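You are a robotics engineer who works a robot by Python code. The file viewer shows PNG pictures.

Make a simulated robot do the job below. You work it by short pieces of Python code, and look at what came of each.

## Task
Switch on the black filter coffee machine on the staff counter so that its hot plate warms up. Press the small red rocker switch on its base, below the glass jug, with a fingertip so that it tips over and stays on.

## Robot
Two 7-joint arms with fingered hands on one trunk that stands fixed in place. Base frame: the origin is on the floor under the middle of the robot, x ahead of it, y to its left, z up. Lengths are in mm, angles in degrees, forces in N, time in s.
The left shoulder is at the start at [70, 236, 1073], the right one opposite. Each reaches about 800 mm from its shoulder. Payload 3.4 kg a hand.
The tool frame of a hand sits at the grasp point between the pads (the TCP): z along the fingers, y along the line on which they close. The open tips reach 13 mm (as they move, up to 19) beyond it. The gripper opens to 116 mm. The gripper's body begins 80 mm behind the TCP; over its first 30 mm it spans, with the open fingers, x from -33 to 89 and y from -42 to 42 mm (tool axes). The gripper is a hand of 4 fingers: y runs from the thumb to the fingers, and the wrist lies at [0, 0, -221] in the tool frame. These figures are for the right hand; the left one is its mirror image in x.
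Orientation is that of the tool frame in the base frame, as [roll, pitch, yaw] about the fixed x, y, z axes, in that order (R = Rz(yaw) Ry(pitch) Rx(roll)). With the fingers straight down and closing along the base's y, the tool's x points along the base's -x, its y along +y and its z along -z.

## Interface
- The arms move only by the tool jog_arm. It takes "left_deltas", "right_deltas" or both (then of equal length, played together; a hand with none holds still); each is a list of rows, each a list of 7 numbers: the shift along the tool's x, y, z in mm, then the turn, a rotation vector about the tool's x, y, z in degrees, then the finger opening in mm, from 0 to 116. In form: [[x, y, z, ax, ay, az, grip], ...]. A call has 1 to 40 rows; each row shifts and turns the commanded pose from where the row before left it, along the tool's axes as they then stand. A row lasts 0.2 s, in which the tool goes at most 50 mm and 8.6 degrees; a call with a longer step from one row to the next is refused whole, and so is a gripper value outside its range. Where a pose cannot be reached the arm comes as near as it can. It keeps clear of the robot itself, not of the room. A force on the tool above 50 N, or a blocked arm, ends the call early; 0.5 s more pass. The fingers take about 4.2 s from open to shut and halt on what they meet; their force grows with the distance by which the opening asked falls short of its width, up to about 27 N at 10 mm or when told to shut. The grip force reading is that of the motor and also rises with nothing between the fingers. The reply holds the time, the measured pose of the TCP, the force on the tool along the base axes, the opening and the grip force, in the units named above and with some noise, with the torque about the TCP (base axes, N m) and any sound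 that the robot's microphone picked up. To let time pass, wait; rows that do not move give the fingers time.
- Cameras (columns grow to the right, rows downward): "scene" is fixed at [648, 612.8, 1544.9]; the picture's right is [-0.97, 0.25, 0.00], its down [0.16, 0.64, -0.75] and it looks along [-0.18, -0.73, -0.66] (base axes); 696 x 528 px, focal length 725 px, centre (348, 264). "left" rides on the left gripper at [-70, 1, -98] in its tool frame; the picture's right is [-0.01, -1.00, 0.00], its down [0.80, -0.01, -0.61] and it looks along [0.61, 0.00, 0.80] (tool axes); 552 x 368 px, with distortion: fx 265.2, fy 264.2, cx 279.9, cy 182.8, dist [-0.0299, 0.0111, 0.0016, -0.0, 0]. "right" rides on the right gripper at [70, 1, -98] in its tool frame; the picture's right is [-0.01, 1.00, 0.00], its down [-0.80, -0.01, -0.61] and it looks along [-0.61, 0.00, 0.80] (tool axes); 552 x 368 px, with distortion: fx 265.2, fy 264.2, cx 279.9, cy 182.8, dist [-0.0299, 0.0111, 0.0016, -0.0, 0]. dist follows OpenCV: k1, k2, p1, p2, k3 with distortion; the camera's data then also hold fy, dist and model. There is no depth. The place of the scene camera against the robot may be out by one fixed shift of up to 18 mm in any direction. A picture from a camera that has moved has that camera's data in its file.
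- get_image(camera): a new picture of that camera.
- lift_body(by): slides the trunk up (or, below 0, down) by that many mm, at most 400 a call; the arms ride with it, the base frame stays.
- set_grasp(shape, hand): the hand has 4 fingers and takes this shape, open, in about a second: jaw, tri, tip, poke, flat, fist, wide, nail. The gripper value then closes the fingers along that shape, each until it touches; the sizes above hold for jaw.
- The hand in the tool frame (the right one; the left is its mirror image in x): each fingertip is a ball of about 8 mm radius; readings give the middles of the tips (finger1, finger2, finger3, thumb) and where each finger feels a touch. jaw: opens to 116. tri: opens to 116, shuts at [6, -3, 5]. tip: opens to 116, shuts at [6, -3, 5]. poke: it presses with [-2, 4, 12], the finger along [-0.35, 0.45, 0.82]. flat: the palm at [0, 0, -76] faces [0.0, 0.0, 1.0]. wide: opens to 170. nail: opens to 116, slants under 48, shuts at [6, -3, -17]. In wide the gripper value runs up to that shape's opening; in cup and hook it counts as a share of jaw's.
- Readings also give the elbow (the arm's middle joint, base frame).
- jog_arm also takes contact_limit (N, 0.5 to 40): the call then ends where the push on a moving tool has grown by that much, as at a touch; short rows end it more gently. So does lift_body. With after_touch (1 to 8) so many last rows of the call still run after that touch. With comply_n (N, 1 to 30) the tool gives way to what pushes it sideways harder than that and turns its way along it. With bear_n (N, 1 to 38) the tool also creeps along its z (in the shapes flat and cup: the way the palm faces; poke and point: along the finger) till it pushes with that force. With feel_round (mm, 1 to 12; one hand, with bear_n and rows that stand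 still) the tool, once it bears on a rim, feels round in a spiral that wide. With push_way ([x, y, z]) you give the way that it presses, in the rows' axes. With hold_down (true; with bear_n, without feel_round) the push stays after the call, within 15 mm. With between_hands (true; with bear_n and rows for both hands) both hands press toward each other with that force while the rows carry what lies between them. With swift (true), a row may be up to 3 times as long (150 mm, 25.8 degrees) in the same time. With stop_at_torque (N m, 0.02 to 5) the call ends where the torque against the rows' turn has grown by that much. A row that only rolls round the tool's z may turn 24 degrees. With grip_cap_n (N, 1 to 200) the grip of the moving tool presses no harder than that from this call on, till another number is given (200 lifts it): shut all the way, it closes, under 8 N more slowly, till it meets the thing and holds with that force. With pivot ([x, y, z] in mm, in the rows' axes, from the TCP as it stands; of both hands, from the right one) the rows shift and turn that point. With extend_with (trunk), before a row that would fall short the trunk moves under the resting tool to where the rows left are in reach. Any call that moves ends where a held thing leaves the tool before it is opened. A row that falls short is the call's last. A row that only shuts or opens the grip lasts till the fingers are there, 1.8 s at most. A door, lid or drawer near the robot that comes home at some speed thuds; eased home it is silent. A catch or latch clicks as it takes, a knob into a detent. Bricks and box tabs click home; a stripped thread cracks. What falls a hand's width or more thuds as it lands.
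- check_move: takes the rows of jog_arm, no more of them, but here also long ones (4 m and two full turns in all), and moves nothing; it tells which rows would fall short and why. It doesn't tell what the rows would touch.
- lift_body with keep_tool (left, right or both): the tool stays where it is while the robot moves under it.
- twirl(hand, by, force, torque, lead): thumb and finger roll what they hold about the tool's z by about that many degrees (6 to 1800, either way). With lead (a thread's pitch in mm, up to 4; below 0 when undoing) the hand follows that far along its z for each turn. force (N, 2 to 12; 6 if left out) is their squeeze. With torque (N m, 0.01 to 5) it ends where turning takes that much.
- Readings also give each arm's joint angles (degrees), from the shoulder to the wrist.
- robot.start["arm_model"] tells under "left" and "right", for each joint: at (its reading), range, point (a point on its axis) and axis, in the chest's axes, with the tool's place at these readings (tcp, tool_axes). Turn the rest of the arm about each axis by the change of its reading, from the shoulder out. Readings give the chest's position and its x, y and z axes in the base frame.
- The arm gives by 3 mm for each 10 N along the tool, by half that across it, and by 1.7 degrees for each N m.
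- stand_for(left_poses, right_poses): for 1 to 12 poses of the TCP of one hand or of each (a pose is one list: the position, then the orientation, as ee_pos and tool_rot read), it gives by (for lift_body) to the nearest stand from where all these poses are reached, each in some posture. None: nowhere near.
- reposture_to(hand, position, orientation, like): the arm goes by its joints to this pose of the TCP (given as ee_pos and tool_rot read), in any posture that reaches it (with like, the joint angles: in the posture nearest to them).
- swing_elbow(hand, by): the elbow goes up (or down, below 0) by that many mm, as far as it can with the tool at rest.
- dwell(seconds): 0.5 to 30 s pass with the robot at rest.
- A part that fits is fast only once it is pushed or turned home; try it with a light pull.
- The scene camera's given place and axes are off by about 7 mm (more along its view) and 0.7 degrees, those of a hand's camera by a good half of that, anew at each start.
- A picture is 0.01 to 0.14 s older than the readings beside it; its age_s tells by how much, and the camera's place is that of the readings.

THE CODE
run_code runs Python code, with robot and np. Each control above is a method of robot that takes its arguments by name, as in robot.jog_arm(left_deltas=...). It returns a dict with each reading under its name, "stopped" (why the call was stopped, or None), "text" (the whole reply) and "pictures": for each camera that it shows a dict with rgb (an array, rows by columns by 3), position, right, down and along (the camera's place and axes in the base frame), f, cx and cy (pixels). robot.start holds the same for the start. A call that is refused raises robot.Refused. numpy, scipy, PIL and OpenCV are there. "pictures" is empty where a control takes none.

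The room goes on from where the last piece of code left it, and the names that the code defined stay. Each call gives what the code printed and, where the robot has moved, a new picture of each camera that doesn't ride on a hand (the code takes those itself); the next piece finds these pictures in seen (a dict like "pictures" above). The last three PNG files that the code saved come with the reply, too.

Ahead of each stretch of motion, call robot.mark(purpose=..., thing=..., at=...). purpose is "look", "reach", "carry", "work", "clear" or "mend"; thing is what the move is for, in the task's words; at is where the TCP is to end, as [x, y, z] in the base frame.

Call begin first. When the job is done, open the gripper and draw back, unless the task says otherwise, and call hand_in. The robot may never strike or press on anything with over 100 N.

Request:
begin()

```text
The code runs in /workdir/runs/start0.
time_s: 0.0
left_ee_pos: [397.2, 307.4, 1121.6]
left_tool_rot: [-179.9, -0.1, -179.8]
left_wrist_force: [-0.5, 0.0, 0.2]
left_torque: [-0.03, -0.01, -0.02]
left_opening: 115.8
left_grasp_force: 0.0
left_shape: jaw
left_fingertips: [[-18.6, 65.7, 5.1], [19.3, 66.4, 5.3], [19.3, -66.3, 5.2], [-18.5, -65.8, 5.2]]
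left_joint angles: [-6.8, 135.8, 29.7, 96.3, -42.0, 99.1, -64.2]
left_elbow: [116.6, 418.6, 1274.9]
right_ee_pos: [558.7, -114.8, 1127.1]
right_tool_rot: [-179.9, -0.1, 179.9]
right_wrist_force: [0.3, 0.6, -0.3]
right_torque: [0.02, 0.04, 0.0]
right_opening: 115.6
right_grasp_force: 0.0
right_shape: jaw
right_fingertips: [[18.9, 66.3, 4.7], [-18.8, 66.5, 6.0], [-19.7, -65.9, 5.4], [19.2, -66.2, 5.7]]
right_joint angles: [120.7, 4.5, -93.3, 31.8, -72.3, 115.2, 120.4]
right_elbow: [307.3, -228.1, 1210.2]
trunk travel left (down, up): [-580.0, 360.0]
chest position: [3.6, 1.2, 1074.2]
chest axes: [[1.0, 0.0004, -0.0027], [-0.0004, 1.0, -0.0009], [0.0027, 0.0009, 1.0]]
at 0 s; pictures: scene
```

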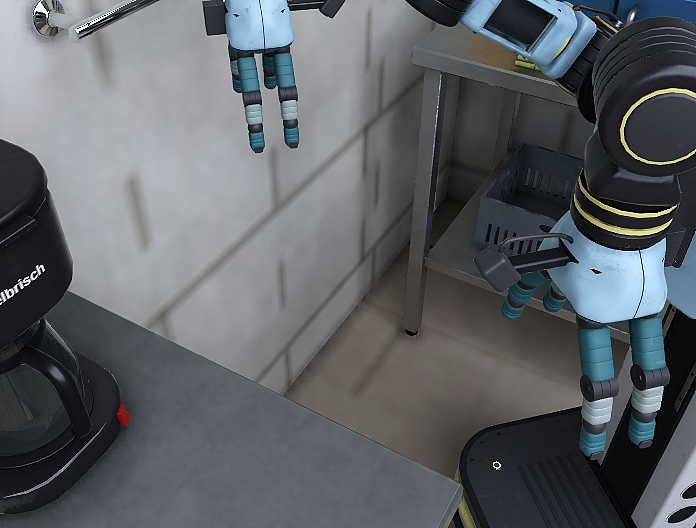

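```python
from PIL import Image
import json
P={}
for c in ['scene','left','right']:
    r=robot.get_image(camera=c)
    p=r['pictures'][c]; P[c]=p
    print(c,{k:v for k,v in p.items() if k!='rgb'})
    im=Image.fromarray(p['rgb']); im.resize((im.width*2,im.height*2),Image.LANCZOS).save(f'{c}0.png')
print(robot.start['arm_model'])
print(robot.start.keys())
```

```text
scene {'position': array([ 648. ,  612.8, 1544.9]), 'right': array([-0.9691,  0.2465,  0.    ]), 'down': array([ 0.1631,  0.641 , -0.75  ]), 'along': array([-0.1849, -0.7269, -0.6614]), 'f': 725.3, 'cx': 348.0, 'cy': 264.0, 'age_s': 0.031}
left {'position': array([ 466.4,  308.2, 1219.2]), 'right': array([ 1.15e-02, -1.00e+00,  6.00e-04]), 'down': array([-0.795 , -0.0087,  0.6065]), 'along': array([-0.6065, -0.0076, -0.7951]), 'f': 265.2, 'cx': 279.9, 'cy': 182.8, 'fy': 264.2, 'dist': array([-0.0299,  0.0111,  0.0016, -0.    ,  0.    ]), 'model': 'radial', 'age_s': 0.022}
right {'position': array([ 489.2, -112.8, 1223.8]), 'right': array([ 9.8e-03,  1.0e+00, -7.0e-04]), 'down': array([ 0.7951, -0.0074,  0.6064]), 'along': array([ 0.6063, -0.0065, -0.7952]), 'f': 265.2, 'cx': 279.9, 'cy': 182.8, 'fy': 264.2, 'dist': array([-0.0299,  0.0111,  0.0016, -0.    ,  0.    ]), 'model': 'radial', 'age_s': 0.032}
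{'left': {'at': [-6.81, 135.76, 29.67, 96.3, -42.05, 99.14, -64.21], 'range': [[-66.0, 170.0], [-23.0, 147.0], [-147.0, 147.0], [2.0, 144.0], [-164.0, 164.0], [-115.0, 115.0], [-172.0, 172.0]], 'point': [[67.1, 168.2, 0.4], [67.1, 235.1, 0.5], [74.0, 292.3, 58.9], [115.7, 415.6, 202.2], [207.2, 392.7, 239.0], [390.6, 304.1, 272.6], [390.8, 304.1, 217.6]], 'axis': [[0.0, -1.0, -0.0009], [0.9933, 0.0001, -0.1159], [-0.0831, -0.697, -0.7123], [0.4215, 0.6231, -0.6589], [-0.8885, 0.4293, -0.1624], [0.4346, 0.9006, 0.0026], [-0.0044, -0.0008, 1.0]], 'slides': [False, False, False, False, False, False, False], 'tcp': [391.6, 304.2, 51.1], 'tool_axes': [[-1.0, -0.0005, -0.0044], [-0.0005, 1.0, 0.0008], [0.0044, 0.0008, -1.0]]}, 'right': {'at': [120.67, 4.5, -93.28, 31.83, -72.31, 115.17, 120.4], 'range': [[-66.0, 170.0], [-23.0, 147.0], [-147.0, 147.0], [2.0, 144.0], [-164.0, 164.0], [-115.0, 115.0], [-172.0, 172.0]], 'point': [[67.1, -170.1, 0.1], [67.1, -237.0, 0.1], [137.4, -243.5, 42.0], [304.1, -230.1, 139.5], [390.2, -211.1, 189.2], [550.9, -116.6, 277.8], [551.2, -116.5, 222.8]], 'axis': [[0.0, -1.0, -0.0009], [0.5124, 0.0008, -0.8588], [0.8561, -0.079, 0.5107], [-0.5077, 0.0563, 0.8597], [0.7783, 0.4579, 0.4296], [-0.5062, 0.8624, -0.0019], [0.0051, 0.0007, -1.0]], 'slides': [False, False, False, False, False, False, False], 'tcp': [552.0, -116.4, 56.4], 'tool_axes': [[-1.0, -0.0002, -0.0051], [-0.0002, 1.0, 0.0007], [0.0051, 0.0007, -1.0]]}}
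dict_keys(['stopped', 'text', 'time_s', 'left_ee_pos', 'left_tool_rot', 'left_wrist_force', 'left_torque', 'left_opening', 'left_grasp_force', 'left_shape', 'left_fingertips', 'left_joint angles', 'left_elbow', 'right_ee_pos', 'right_tool_rot', 'right_wrist_force', 'right_torque', 'right_opening', 'right_grasp_force', 'right_shape', 'right_fingertips', 'right_joint angles', 'right_elbow', 'trunk travel left (down, up)', 'chest position', 'chest axes', 'pictures', 'arm_model'])
at 0 s; pictures: scene0.png, left0.png, right0.png
```

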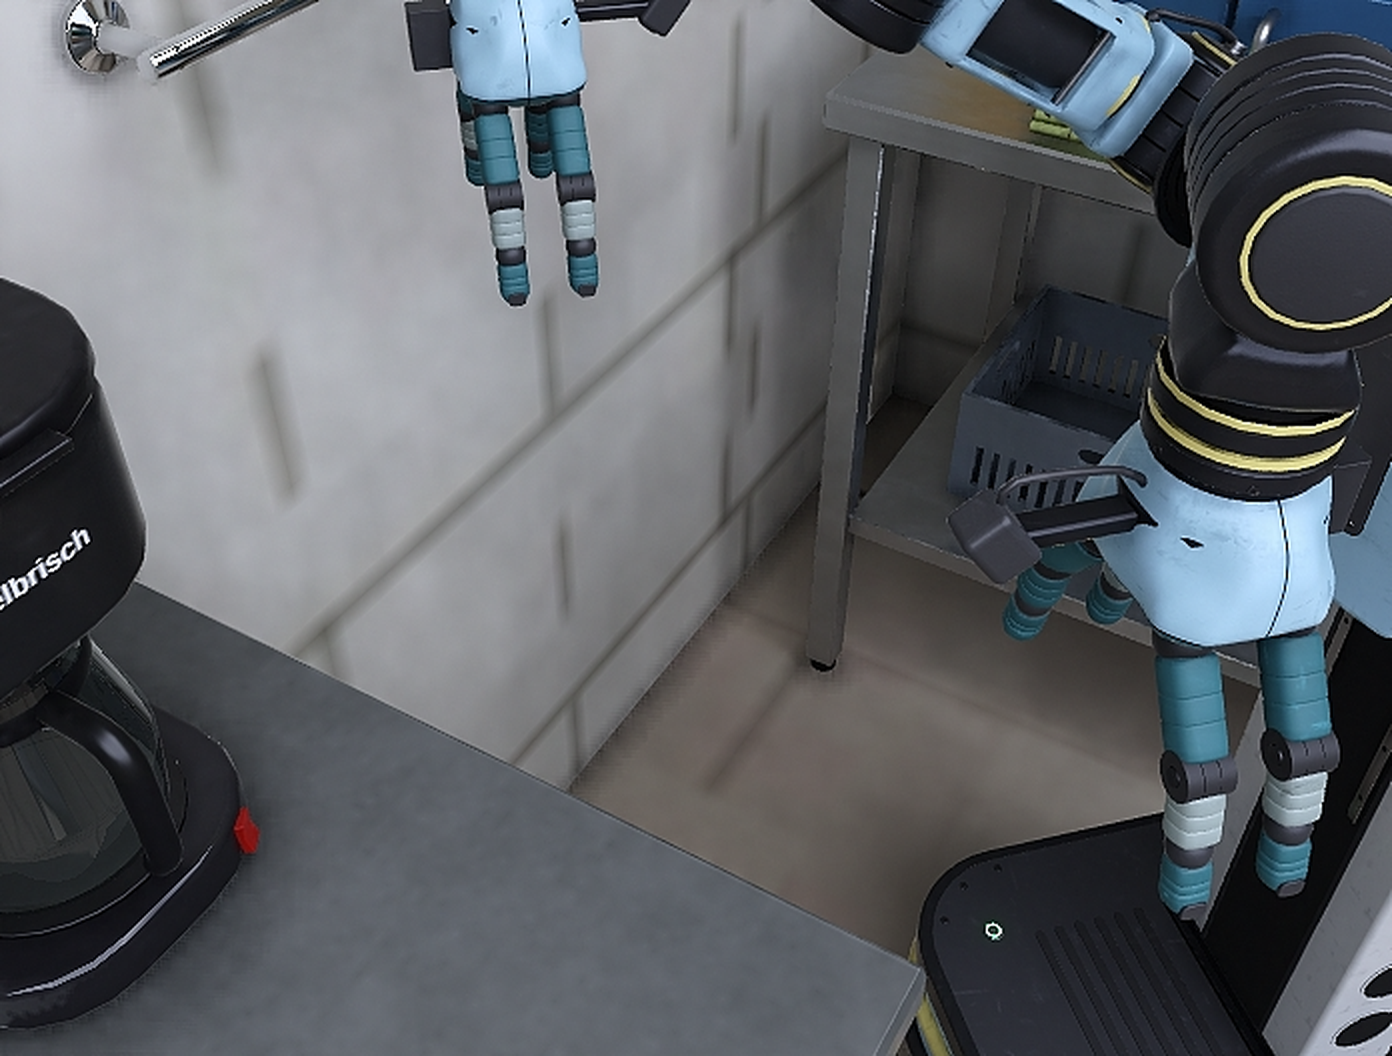

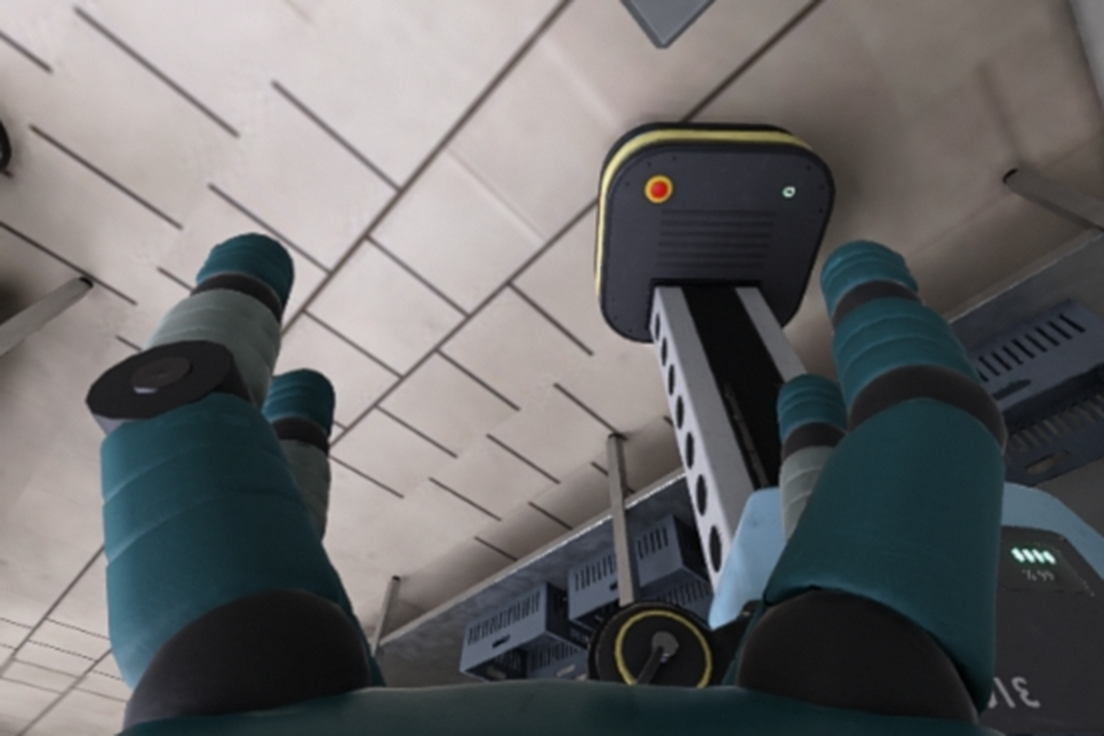

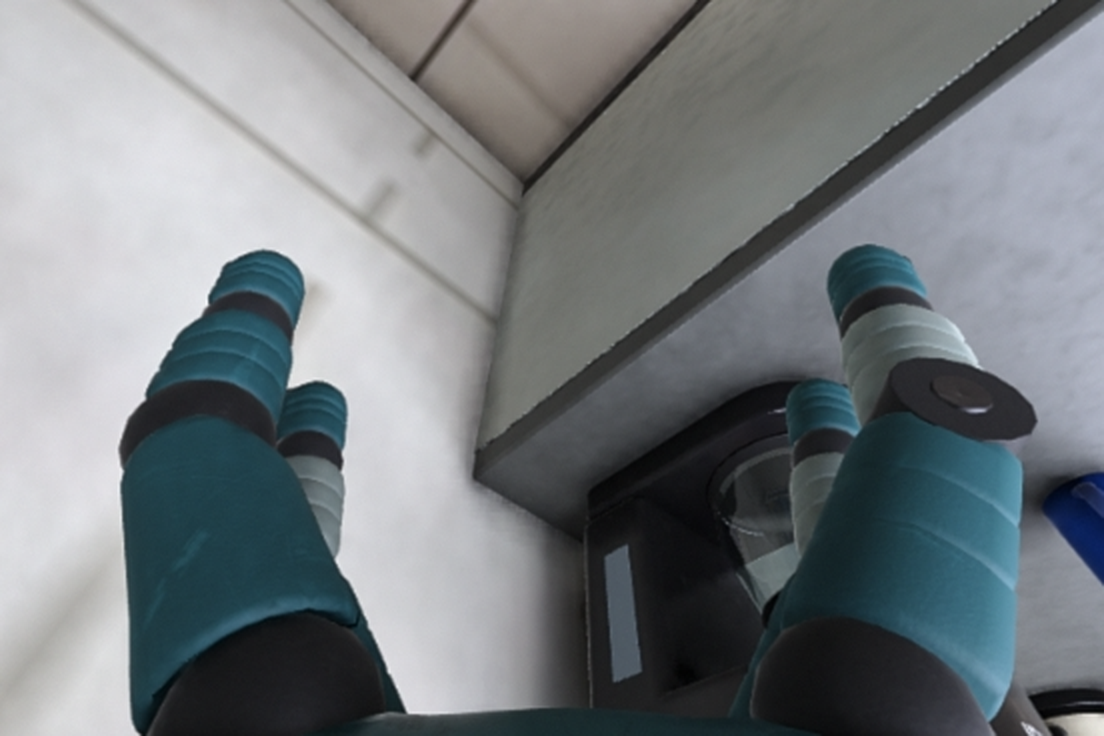

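```python
import cv2
def ray(p,u,v):
    if 'dist' in p:
        K=np.array([[p['f'],0,p['cx']],[0,p['fy'],p['cy']],[0,0,1]])
        x,y=cv2.undistortPoints(np.array([[[u,v]]],float),K,np.array(p['dist']))[0,0]
    else:
        x,y=(u-p['cx'])/p['f'],(v-p['cy'])/p['f']
    d=x*np.array(p['right'])+y*np.array(p['down'])+np.array(p['along'])
    return np.array(p['position'],float),d/np.linalg.norm(d)
def proj(p,X):
    d=np.array(X,float)-p['position']
    c=np.array([d@p['right'],d@p['down'],d@p['along']])
    if 'dist' in p:
        K=np.array([[p['f'],0,p['cx']],[0,p['fy'],p['cy']],[0,0,1]])
        return cv2.projectPoints(c[None],np.zeros(3),np.zeros(3),K,np.array(p['dist']))[0][0,0]
    return np.array([p['cx']+p['f']*c[0]/c[2],p['cy']+p['f']*c[1]/c[2]])
def tri(rs):
    A=np.zeros((3,3));b=np.zeros(3)
    for o,d in rs:
        M=np.eye(3)-np.outer(d,d);A+=M;b+=M@o
    X=np.linalg.solve(A,b)
    return X,[np.linalg.norm(np.cross(X-o,d)) for o,d in rs]
def onz(r,z):
    o,d=r;return o+d*(z-o[2])/d[2]
def crop(p,box,s,name,gain=1.0):
    a=np.clip(255*(p['rgb']/255.)**(1/gain),0,255).astype(np.uint8)
    im=Image.fromarray(a).crop(box);im.resize((im.width*s,im.height*s),Image.BICUBIC).save(name)
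X,e=tri([ray(P['scene'],461,485),ray(P['left'],331.5,23)]);print(X,e)
z=X[2]
for uv in [(461,485),(285,396),(68,291),(445,520)]: print('s',onz(ray(P['scene'],*uv),z))
for uv in [(237,239),(400,120),(551,8),(290,269)]: print('r',onz(ray(P['right'],*uv),z))
for h in (10,20,30): print(onz(ray(P['scene'],124,415),z+h))
crop(P['scene'],(70,360,170,460),10,'a.png',1.6)
crop(P['right'],(270,160,552,368),4,'b.png',1.8)
crop(P['scene'],(0,120,240,528),3,'c.png',1.8)
```

```text
[435.35481387 250.80281661 889.67740498] [np.float64(2.2344187213217266), np.float64(2.23441872132175)]
s [437.29042848 249.68655785 889.67740498]
s [589.66257253  94.09349566 889.67740498]
s [ 833.62992536 -145.91621983  889.67740498]
s [466.21806835 281.91376698 889.67740498]
r [ 877.50973411 -198.12245232  889.67740498]
r [638.2924289   47.59642619 889.67740498]
r [510.42777593 175.93584397 889.67740498]
r [974.08585204 -96.43450456 889.67740498]
[765.08142594  84.35341398 899.67740498]
[763.26683627  92.54355782 909.67740498]
[761.45224659 100.73370165 919.67740498]
at 0 s; pictures: a.png, b.png, c.png
```

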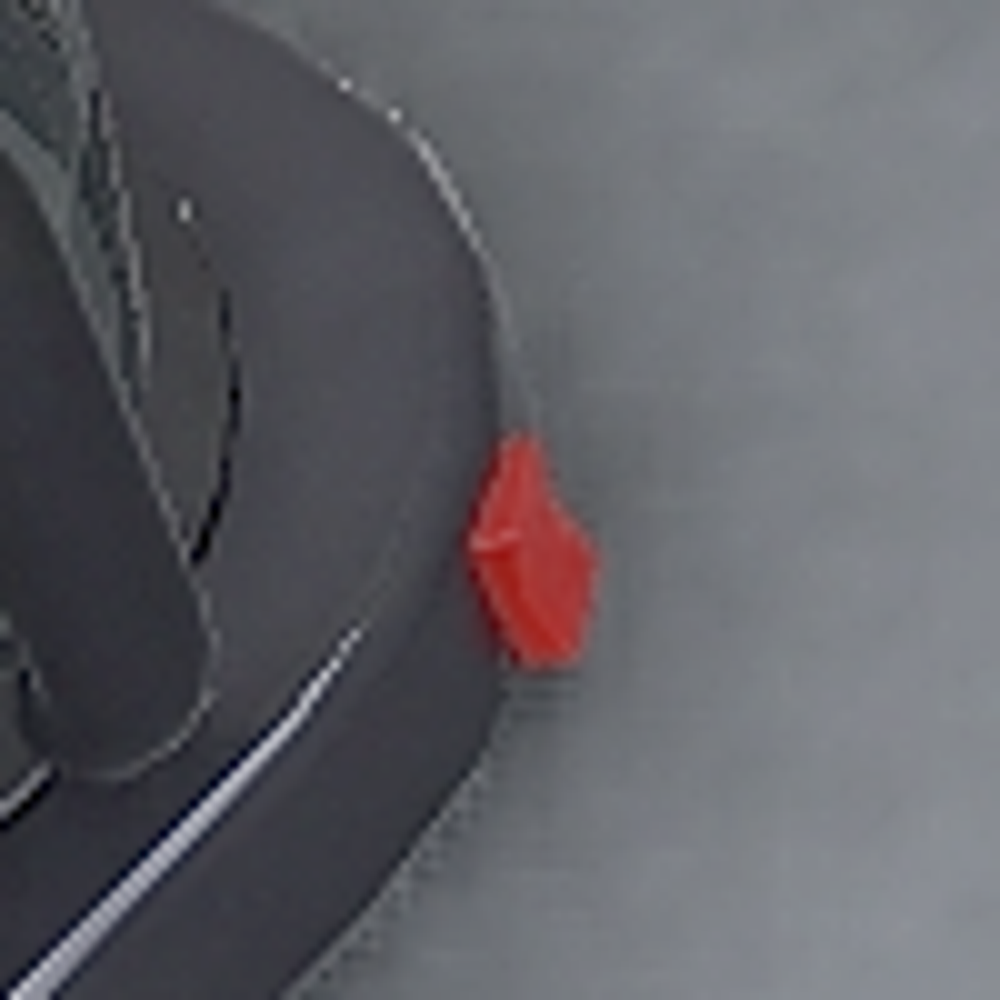

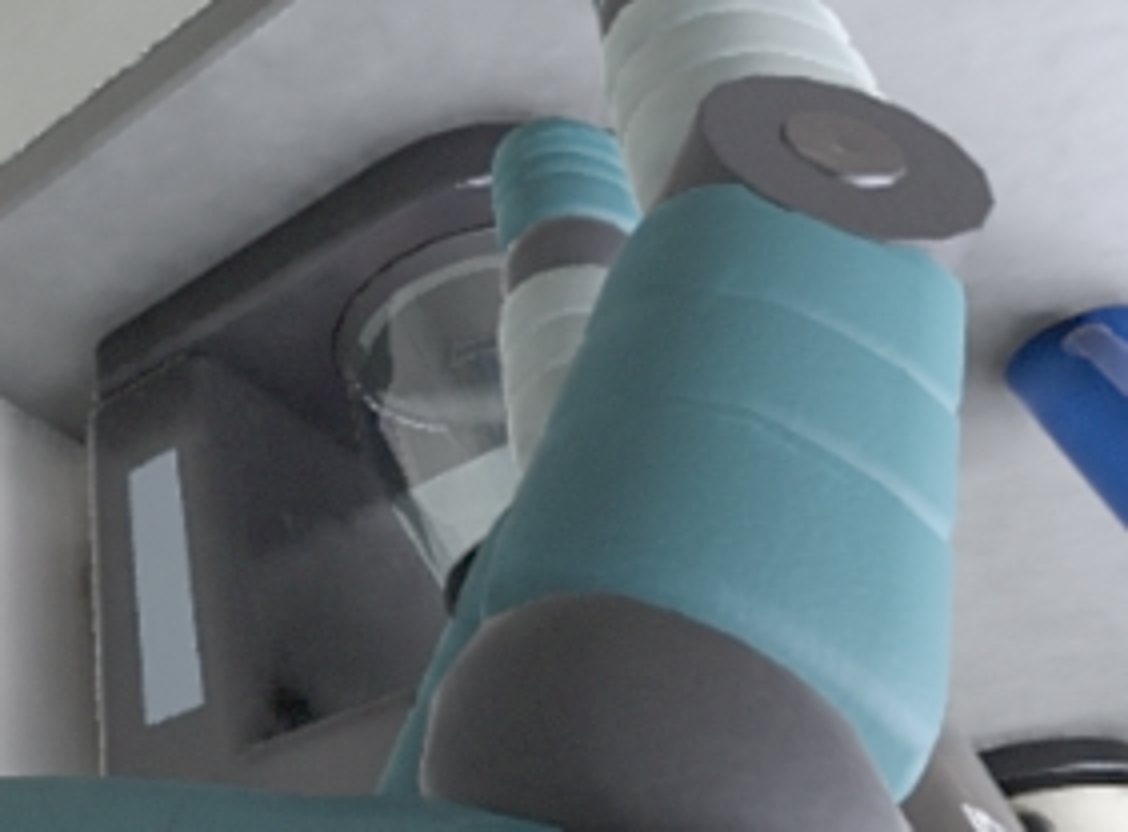

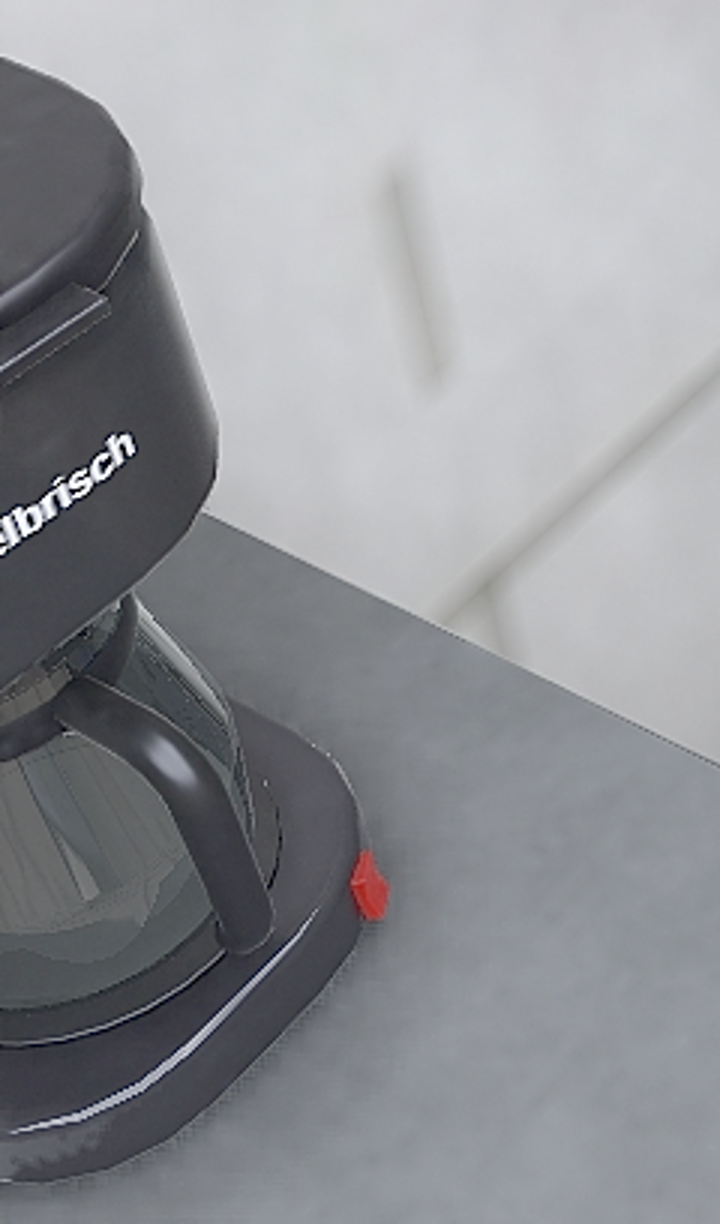

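```python
from scipy.spatial.transform import Rotation as Rot
from PIL import ImageDraw
S=P['scene']
def R_of(r): return Rot.from_euler('xyz',r,degrees=True).as_matrix()
c=lambda x,y:(70+x/10-.5,360+y/10-.5)
for a,b,zz in [((535,435),(520,540),920),((598,560),(575,660),899),((505,435),(470,545),920)]:
    A=onz(ray(S,*c(*a)),zz);B=onz(ray(S,*c(*b)),zz);print(A,B,B-A,np.degrees(np.arctan2((B-A)[0],(B-A)[1])))
print('base outline bottom')
for uv in [(120,430),(116,438),(100,457),(70,489),(50,505),(25,513),(5,514)]: print(onz(ray(S,*uv),890))
print('right cam base bottom')
for uv in [(100,345),(250,250),(400,150),(450,128),(500,122)]: print(onz(ray(P['right'],270+uv[0]/4,160+uv[1]/4),890))
print('mug',onz(ray(P['right'],535,245),890))
for zz in (940,960,980,1000): print('handle end',onz(ray(S,82,432),zz))
for zz in (1020,1040,1060): print('handle knee',onz(ray(S,60,380),zz),onz(ray(S,22,352),zz))
im=Image.fromarray(S['rgb']).resize((1392,1056),Image.LANCZOS);d=ImageDraw.Draw(im)
for h in ('left','right'):
    R=R_of(robot.start[h+'_tool_rot']);t=np.array(robot.start[h+'_ee_pos'])
    for f in robot.start[h+'_fingertips']:
        u,v=proj(S,t+R@f)*2;d.ellipse((u-4,v-4,u+4,v+4),fill='red')
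im.save('a.png')
```

```text
[762.08395702  84.61505762 920.        ] [763.90902816  98.35916213 920.        ] [ 1.82507114 13.74410451  0.        ] 7.564019434912663
[759.62781725  85.90402273 899.        ] [762.38383301  98.76229805 899.        ] [ 2.75601576 12.85827532  0.        ] 12.097615952009262
[765.19506245  83.82371773 920.        ] [769.03462571  97.7225783  920.        ] [ 3.83956326 13.89886057  0.        ] 15.442825828854197
base outline bottom
[771.47813213  95.76720769 890.        ]
[775.82464271 105.29632056 890.        ]
[792.41902688 125.51372406 890.        ]
[821.70657734 156.79566425 890.        ]
[840.35684553 170.36197112 890.        ]
[863.71440984 173.32857673 890.        ]
[882.65632528 169.61273041 890.        ]
right cam base bottom
[899.26863452 -87.76307632 890.        ]
[834.20876091 -22.26149908 890.        ]
[775.74380726  33.53848176 890.        ]
[764.07791063  51.74545998 890.        ]
[761.08220412  71.52583021 890.        ]
mug [901.77600927 384.93750247 890.        ]
handle end [798.87055163 128.34987886 940.        ]
handle end [793.88227087 144.36740643 960.        ]
handle end [788.89399011 160.38493399 980.        ]
handle end [ 783.90570935  176.40246155 1000.        ]
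handle knee [ 799.81859379  127.594773   1020.        ] [ 836.68948395   82.65002294 1020.        ]
handle knee [ 794.03392647  146.08230309 1040.        ] [ 829.4999437   102.85006017 1040.        ]
handle knee [ 788.24925915  164.56983317 1060.        ] [ 822.31040345  123.0500974  1060.        ]
at 0 s; pictures: a.png
```

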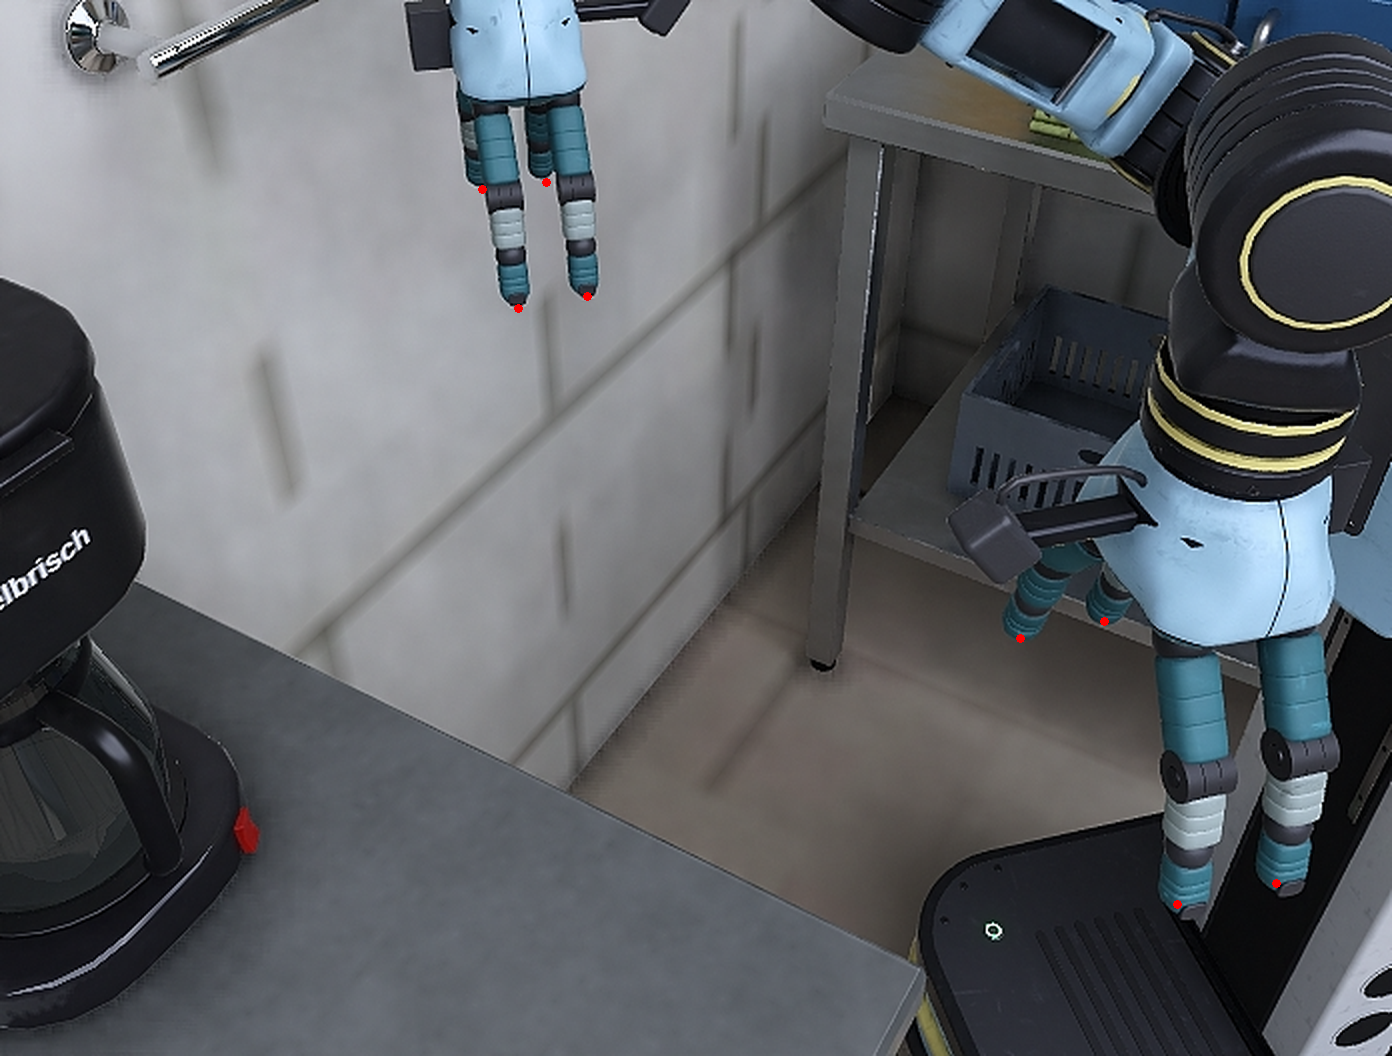

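```python
def Rtool(head,pitch,roll=0):
    h,p=np.radians([head,pitch])
    z=np.array([np.cos(h)*np.cos(p),np.sin(h)*np.cos(p),-np.sin(p)]);y=np.array([-np.sin(h),np.cos(h),0]);x=np.cross(y,z)
    return np.c_[x,y,z]@Rot.from_euler('z',roll,degrees=True).as_matrix()
def rows_for(p0,R0,poses,g):
    rows=[]
    for p,R in poses:
        rows.append([*map(float,R0.T@(p-p0)),*map(float,Rot.from_matrix(R0.T@R).as_rotvec(degrees=True)),g]);p0,R0=p,R
    return rows
def path(p0,R0,p1,R1,n,ease=True):
    rv=Rot.from_matrix(R0.T@R1).as_rotvec()
    w=np.ones(n)
    if ease and n>=5: w[0]=w[-1]=.4;w[1]=w[-2]=.8
    s=np.cumsum(w)/w.sum()
    return [(p0+(p1-p0)*t,R0@Rot.from_rotvec(rv*t).as_matrix()) for t in s]
robot.mark(purpose='reach',thing='red rocker switch',at=[665,118,960])
r=robot.set_grasp(shape='poke',hand='left');print(r['text'])
p0=np.array(r['left_ee_pos']);R0=R_of(r['left_tool_rot'])
for head,pitch in [(-35,28),(-25,28),(-40,25)]:
    R1=Rtool(head,pitch)
    ps=path(p0,R0,np.array([665,118,960.]),R1,12)+[(np.array([735,99,910.]),R1),(np.array([765,92,905.]),R1)]
    print(head,pitch,R1@[.35,.45,.82]);print(robot.check_move(left_deltas=rows_for(p0,R0,ps,r['left_opening'] if r['left_opening']<116 else 116))['text'])
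p=robot.get_image(camera='left')['pictures']['left'];crop(p,(0,0,552,368),2,'a.png')
```

```text
time_s: 1.6
left_ee_pos: [397.3, 307.6, 1121.9]
left_tool_rot: [-179.9, -0.1, -179.8]
left_wrist_force: [-0.1, 0.4, -0.3]
left_torque: [-0.01, 0.02, -0.01]
left_opening: 0.0
left_grasp_force: 0.1
left_shape: poke
left_fingertips: [[-19.2, 13.2, -16.2], [19.3, 12.5, -18.5], [19.2, -11.4, -19.8], [-3.5, 2.2, 5.3]]
left_joint angles: [-6.8, 135.7, 29.7, 96.2, -42.0, 99.3, -64.3]
left_elbow: [116.6, 418.6, 1274.9]
right_ee_pos: [558.5, -114.8, 1127.0]
right_tool_rot: [-179.9, -0.2, 179.9]
right_wrist_force: [0.4, 0.8, -1.0]
right_torque: [-0.03, -0.01, 0.03]
right_opening: 115.6
right_grasp_force: 0.1
right_shape: jaw
right_fingertips: [[18.9, 66.3, 4.7], [-18.8, 66.5, 6.0], [-19.7, -65.9, 5.4], [19.2, -66.2, 5.7]]
right_joint angles: [120.6, 4.4, -93.3, 31.7, -72.3, 115.2, 120.3]
right_elbow: [306.6, -229.7, 1211.5]
trunk travel left (down, up): [-580.0, 360.0]
chest position: [3.6, 1.2, 1074.2]
chest axes: [[1.0, 0.0, -0.0027], [0.0, 1.0, -0.0009], [0.0027, 0.0009, 1.0]]
-35 28 [ 0.71659042  0.04758655 -0.69399834]
left hand would fall short: row 13, 14 (row 13: joint 1, 2 at its end (1 is at the shoulder); short by 43.0 mm and 0.0 degrees; another posture of the arm reaches the last pose; with extend_with the robot looks for a place from which the rows are in reach)
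left fingertips at the last pose, as now bent (base frame): [[766.0, 103.0, 931.0], [750.0, 113.0, 898.0], [736.0, 94.0, 898.0], [770.0, 87.0, 906.0]]
-25 28 [ 0.69744048  0.17129823 -0.69399834]
left hand would fall short: row 13, 14 (row 13: joint 1, 2 at its end (1 is at the shoulder); short by 46.0 mm and 0.0 degrees; another posture of the arm reaches the last pose; with extend_with the robot looks for a place from which the rows are in reach)
left fingertips at the last pose, as now bent (base frame): [[764.0, 103.0, 931.0], [746.0, 111.0, 898.0], [736.0, 89.0, 898.0], [770.0, 88.0, 906.0]]
-40 25 [ 0.74524697 -0.03790318 -0.6637547 ]
left hand would fall short: row 13, 14 (row 13: joint 1 at its end (1 is at the shoulder); short by 62.0 mm and 0.0 degrees; another posture of the arm reaches the last pose; with extend_with the robot looks for a place from which the rows are in reach)
left fingertips at the last pose, as now bent (base frame): [[766.0, 104.0, 930.0], [752.0, 114.0, 897.0], [737.0, 96.0, 897.0], [769.0, 87.0, 907.0]]
at 2 s; pictures: scene, a.png
```

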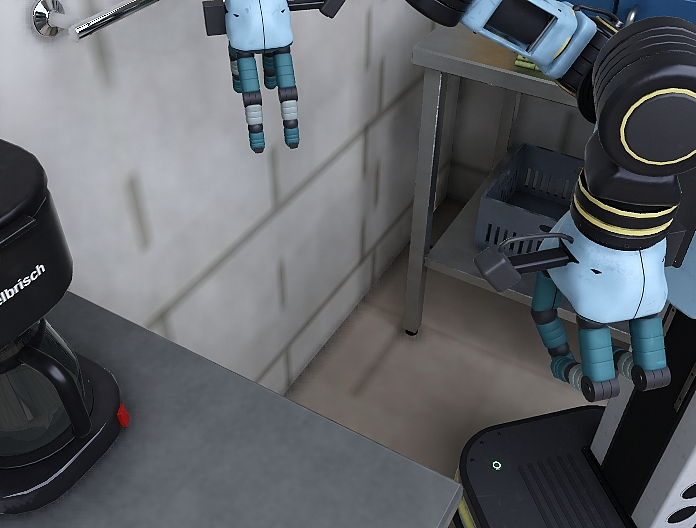

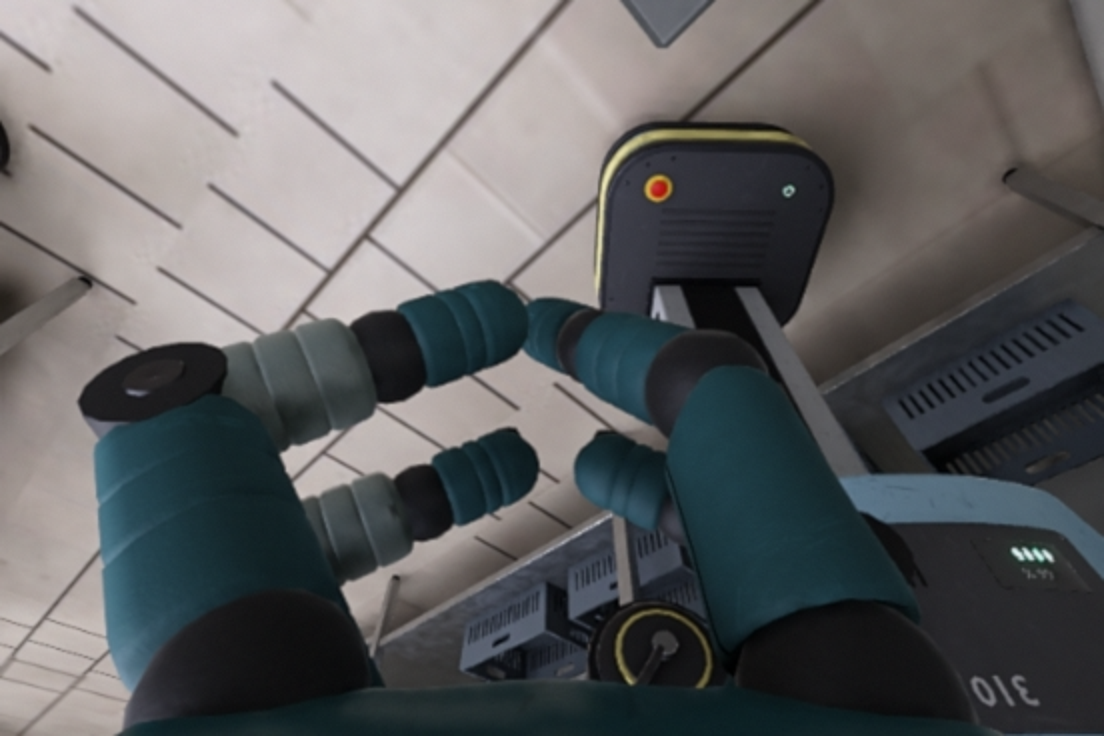

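```python
from scipy.optimize import least_squares
M=robot.start['arm_model']['left'];C=np.array(r['chest position']);CA=np.array(r['chest axes']).T
def fk(q):
    R=np.eye(3);t=np.zeros(3);pts=[]
    for i in range(7):
        a=np.array(M['axis'][i]);pt=np.array(M['point'][i]);pts.append(C+CA@(R@pt+t))
        Ri=Rot.from_rotvec(a/np.linalg.norm(a)*np.radians(q[i]-M['at'][i])).as_matrix()
        t=R@(pt-Ri@pt)+t;R=R@Ri
    return C+CA@(R@M['tcp']+t),CA@R@np.array(M['tool_axes']).T,pts
q0=np.array(r['left_joint angles']);print(fk(q0)[0])
lo,hi=np.array(M['range']).T
def ik(p,R,qi,j1=None):
    def f(q):
        a,b,_=fk(q);e=[*(a-p),*(Rot.from_matrix(b.T@R).as_rotvec()*300)]
        if j1 is not None:e.append((q[0]-j1)*.5)
        return e
    s=least_squares(f,qi,bounds=(lo+1,hi-1));return s.x,s.cost
R1=Rtool(-15,42)
pre=np.array([650,122,985.]);fin=np.array([757,92,903.])
np.set_printoptions(precision=1,suppress=True,linewidth=150)
for j1,j3 in [(50,-20),(60,-50),(75,-70),(90,-90),(110,-100),(50,20),(60,50),(75,70),(90,90),(110,100),(130,120)]:
    q,cst=ik(pre,R1,np.array([j1,25,j3,75,-60,50,-20.]),j1)
    if cst>1: print(j1,j3,'no',cst);continue
    tr=np.array([fk(q0+(q-q0)*s)[0] for s in np.linspace(0,1,9)])
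    d=(pre-p0)/np.linalg.norm(pre-p0)
    print(q,'elbow',fk(q)[2][3],'dev',max(np.linalg.norm(np.cross(x-p0,d)) for x in tr),'final',ik(fin,R1,q))
    print(tr.T)
e1=Rot.from_matrix(R1).as_euler('xyz',degrees=True)
print(robot.stand_for(left_poses=[[*map(float,pre),*map(float,e1)],[*map(float,fin),*map(float,e1)]])['text'])
```

```text
[ 394.98110827  305.72286501 1124.44875157]
[  50.     7.7  -19.    95.7 -161.3   92.1  -79.8] elbow [296.7 263.5 920. ] dev 260.13539586128314 final (array([  62. ,    3.6,  -30.1,   55.5, -157.2,   63.1,  -80.8]), np.float64(7.768960357214625e-08))
[[ 395.   408.5  421.8  445.4  483.7  534.1  587.7  631.4  650. ]
 [ 305.7  396.2  461.2  490.3  479.   428.9  346.2  240.2  122. ]
 [1124.4 1106.7 1061.6 1000.8  941.1  899.5  889.3  917.8  985. ]]
[  60.    25.2  -38.5   95.7 -143.4   83.6  -63.6] elbow [302.7 336.8 966.3] dev 245.8120786941283 final (array([  69.2,   12. ,  -50.9,   55.5, -141.7,   58. ,  -71. ]), np.float64(8.010184082257178e-07))
[[ 395.   406.8  418.3  440.6  478.3  528.7  583.1  628.4  650. ]
 [ 305.7  393.1  455.6  483.7  473.3  425.9  346.6  242.6  122. ]
 [1124.4 1108.4 1066.8 1010.6  955.3  916.7  906.4  929.7  985. ]]
[  75.    36.4  -60.2   95.6 -130.1   73.   -52.2] elbow [ 301.3  378.5 1027.3] dev 237.36537005806636 final (array([  75.8,   15.9,  -65.9,   55.5, -131.3,   53.4,  -65. ]), np.float64(2.3701164377213974e-08))
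[[ 395.   406.   416.8  439.8  479.5  531.7  585.9  629.3  650. ]
 [ 305.7  393.6  455.8  481.9  468.6  418.5  338.4  236.7  122. ]
 [1124.4 1110.3 1070.5 1016.1  963.8  928.9  921.1  941.8  985. ]]
[  90.    40.7  -79.8   95.6 -121.2   63.7  -45. ] elbow [ 296.5  393.2 1079.4] dev 232.18633295706223 final (array([  81.3,   17.7,  -77.5,   55.5, -123.5,   49.4,  -61.1]), np.float64(1.919072326012672e-08))
[[ 395.   405.4  416.2  441.6  485.   539.3  591.9  631.1  650. ]
 [ 305.7  396.3  458.4  480.7  460.6  403.6  320.   222.3  122. ]
 [1124.4 1111.3 1070.6 1015.3  964.4  933.5  929.6  950.   985. ]]
[ 110.    40.  -105.4   95.6 -111.1   51.3  -37.8] elbow [ 286.9  390.8 1145. ] dev 220.65768019472284 final (array([  88.8,   18.3,  -92.7,   55.5, -113.2,   43.6,  -56.9]), np.float64(3.3390272557555934e-07))
[[ 395.   405.1  417.8  449.4  499.7  555.6  602.1  632.3  650. ]
 [ 305.7  400.6  460.7  472.6  436.3  363.8  274.3  188.   122. ]
 [1124.4 1110.9 1065.9 1007.3  958.5  934.9  937.2  956.8  985. ]]
[  50.     7.7  -19.    95.7 -161.3   92.1  -79.8] elbow [296.7 263.5 920. ] dev 260.1353958612833 final (array([  62. ,    3.6,  -30.1,   55.5, -157.2,   63.1,  -80.8]), np.float64(7.768901567893757e-08))
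[[ 395.   408.5  421.8  445.4  483.7  534.1  587.7  631.4  650. ]
 [ 305.7  396.2  461.2  490.3  479.   428.9  346.2  240.2  122. ]
 [1124.4 1106.7 1061.6 1000.8  941.1  899.5  889.3  917.8  985. ]]
[  60.    25.2  -38.5   95.7 -143.4   83.6  -63.6] elbow [302.7 336.8 966.3] dev 245.81207869412492 final (array([  69.2,   12. ,  -50.9,   55.5, -141.7,   58. ,  -71. ]), np.float64(8.021239207850934e-07))
[[ 395.   406.8  418.3  440.6  478.3  528.7  583.1  628.4  650. ]
 [ 305.7  393.1  455.6  483.7  473.3  425.9  346.6  242.6  122. ]
 [1124.4 1108.4 1066.8 1010.6  955.3  916.7  906.4  929.7  985. ]]
[ 75.   36.4 -60.2  95.7  49.9 -73.  127.9] elbow [ 301.3  378.6 1027.3] dev 273.44305039657877 final (array([ 73.2,  14.7, -60.2,  55.5,  44.8, -55.2, 112.9]), np.float64(1.789428425911494e-08))
[[ 395.   443.5  493.8  540.3  590.8  649.2  697.1  702.6  650. ]
 [ 305.7  297.1  316.3  369.5  424.5  432.5  366.3  244.5  122. ]
 [1124.4 1148.4 1203.5 1246.7 1241.8 1186.9 1109.5 1038.3  985. ]]
90 90 no 4369.0274555389815
110 100 no 4229.55111888755
130 120 no 4186.359081262044
by: 0.0
at 2 s; pictures: scene
```

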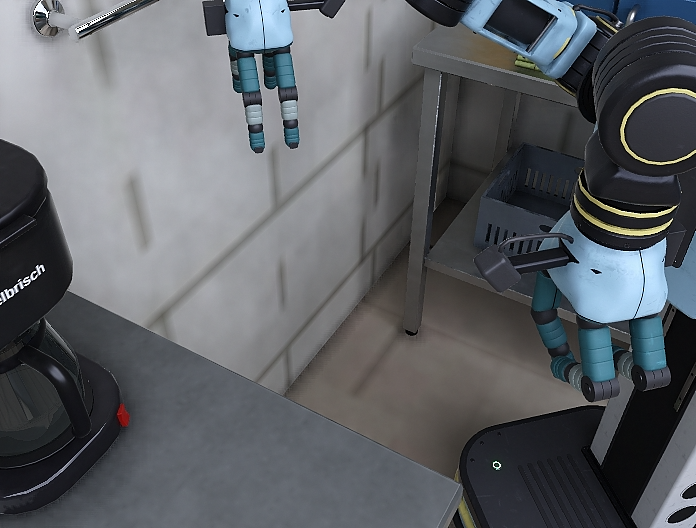

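```python
for uv in [(551,20),(551,100),(551,180),(551,235)]: print(onz(ray(P['right'],*uv),890))
for uv in [(440,527),(300,527),(150,527)]: print(onz(ray(S,*uv),890))
for pre in ([600,150,1060],[620,160,1060],[620,180,1050],[590,180,1070],[640,140,1040]):
  pre=np.array(pre,float)
  for j1,j3 in [(90,-80),(105,-100),(120,-110)]:
    q,cst=ik(pre,R1,np.array([j1,35,j3,95,-110,50,-40.]),j1)
    if cst>1: print(j1,j3,'no',cst);continue
    tr=np.array([fk(q0+(q-q0)*s)[0] for s in np.linspace(0,1,21)])
    d=(pre-p0)/np.linalg.norm(pre-p0)
    print(pre,q,'elbow',fk(q)[2][3],'dev %.0f len %.0f zmin %.0f'%(max(np.linalg.norm(np.cross(x-p0,d)) for x in tr),np.linalg.norm(np.diff(tr,axis=0),axis=1).sum(),tr[:,2].min()))
```

```text
[521.4 182.5 890. ]
[610.6 237.4 890. ]
[741.1 317.6 890. ]
[872.6 398.6 890. ]
[473.5 287.8 890. ]
[604.8 254.4 890. ]
[745.4 218.6 890. ]
[ 600.  150. 1060.] [  90.    47.   -66.   105.3 -115.7   77.1  -48.4] elbow [ 276.4  418.4 1086. ] dev 189 len 598 zmin 990
[ 600.  150. 1060.] [ 105.    49.6  -84.2  105.3 -108.7   68.4  -44.7] elbow [ 261.9  426.2 1128.6] dev 184 len 593 zmin 995
[ 600.  150. 1060.] [ 120.    49.1 -102.2  105.3 -102.2   59.8  -42. ] elbow [ 247.1  424.7 1169.3] dev 178 len 585 zmin 999
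[ 620.  160. 1060.] [  90.    46.   -66.3  100.4 -115.3   75.2  -52.1] elbow [ 279.5  414.9 1085.9] dev 197 len 612 zmin 989
[ 620.  160. 1060.] [ 105.    48.6  -85.1  100.4 -107.6   66.3  -48.4] elbow [ 265.3  422.7 1129. ] dev 192 len 607 zmin 993
[ 620.  160. 1060.] [ 120.    47.8 -103.8  100.4 -100.2   57.5  -45.9] elbow [ 250.9  420.3 1170.6] dev 185 len 598 zmin 995
[ 620.  180. 1050.] [  90.    50.   -68.1  101.6 -113.7   72.3  -53.5] elbow [ 266.8  428.7 1085. ] dev 197 len 593 zmin 988
[ 620.  180. 1050.] [ 105.    52.1  -86.8  101.6 -106.9   64.   -50.2] elbow [ 254.3  434.6 1125.2] dev 194 len 592 zmin 991
[ 620.  180. 1050.] [ 120.    51.1 -105.4  101.6 -100.2   55.8  -47.9] elbow [ 241.8  431.8 1164.4] dev 188 len 585 zmin 991
[ 590.  180. 1070.] [  90.    52.3  -63.9  107.5 -112.3   77.3  -51.5] elbow [ 258.3  436.9 1087. ] dev 179 len 554 zmin 1006
[ 590.  180. 1070.] [ 105.    55.   -82.   107.5 -106.1   69.3  -48.6] elbow [ 243.5  444.2 1124.8] dev 176 len 554 zmin 1008
[ 590.  180. 1070.] [ 120.    54.9  -99.8  107.5 -100.3   61.7  -46.6] elbow [ 229.3  443.8 1160.3] dev 173 len 552 zmin 1010
[ 640.  140. 1040.] [  90.    41.8  -70.    96.  -117.7   71.9  -50.9] elbow [ 292.5  398.5 1084.1] dev 213 len 660 zmin 969
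[ 640.  140. 1040.] [ 105.    43.8  -89.4   96.  -109.2   62.5  -46.5] elbow [ 280.4  405.  1130.9] dev 206 len 650 zmin 973
[ 640.  140. 1040.] [ 120.    42.  -108.7   96.  -100.7   52.7  -43.4] elbow [ 266.8  399.3 1177.1] dev 197 len 636 zmin 976
at 2 s; pictures: none, as the robot has not moved
```

```python
pre=np.array([595,165,1075.])
q,cst=ik(pre,R1,np.array([100,45,-80,100,-110,70,-45.]),100);print(q,cst)
robot.mark(purpose='reach',thing='red rocker switch',at=pre.tolist())
r=robot.reposture_to(hand='left',position=pre.tolist(),orientation=e1.tolist(),like=q.tolist());print(r['text'])
L1=robot.get_image(camera='left')['pictures']['left'];crop(L1,(0,0,552,368),2,'a.png',1.3)
```

```text
[ 100.    51.1  -75.4  105.5 -108.9   73.1  -48.4] 1.142287627210339e-25
Traceback (most recent call last):
  File "code7", line 4, in <module>
    r=robot.reposture_to(hand='left',position=pre.tolist(),orientation=e1.tolist(),like=q.tolist());print(r['text'])
Refused: it found no way there; nothing moved
at 2 s; pictures: scene
```

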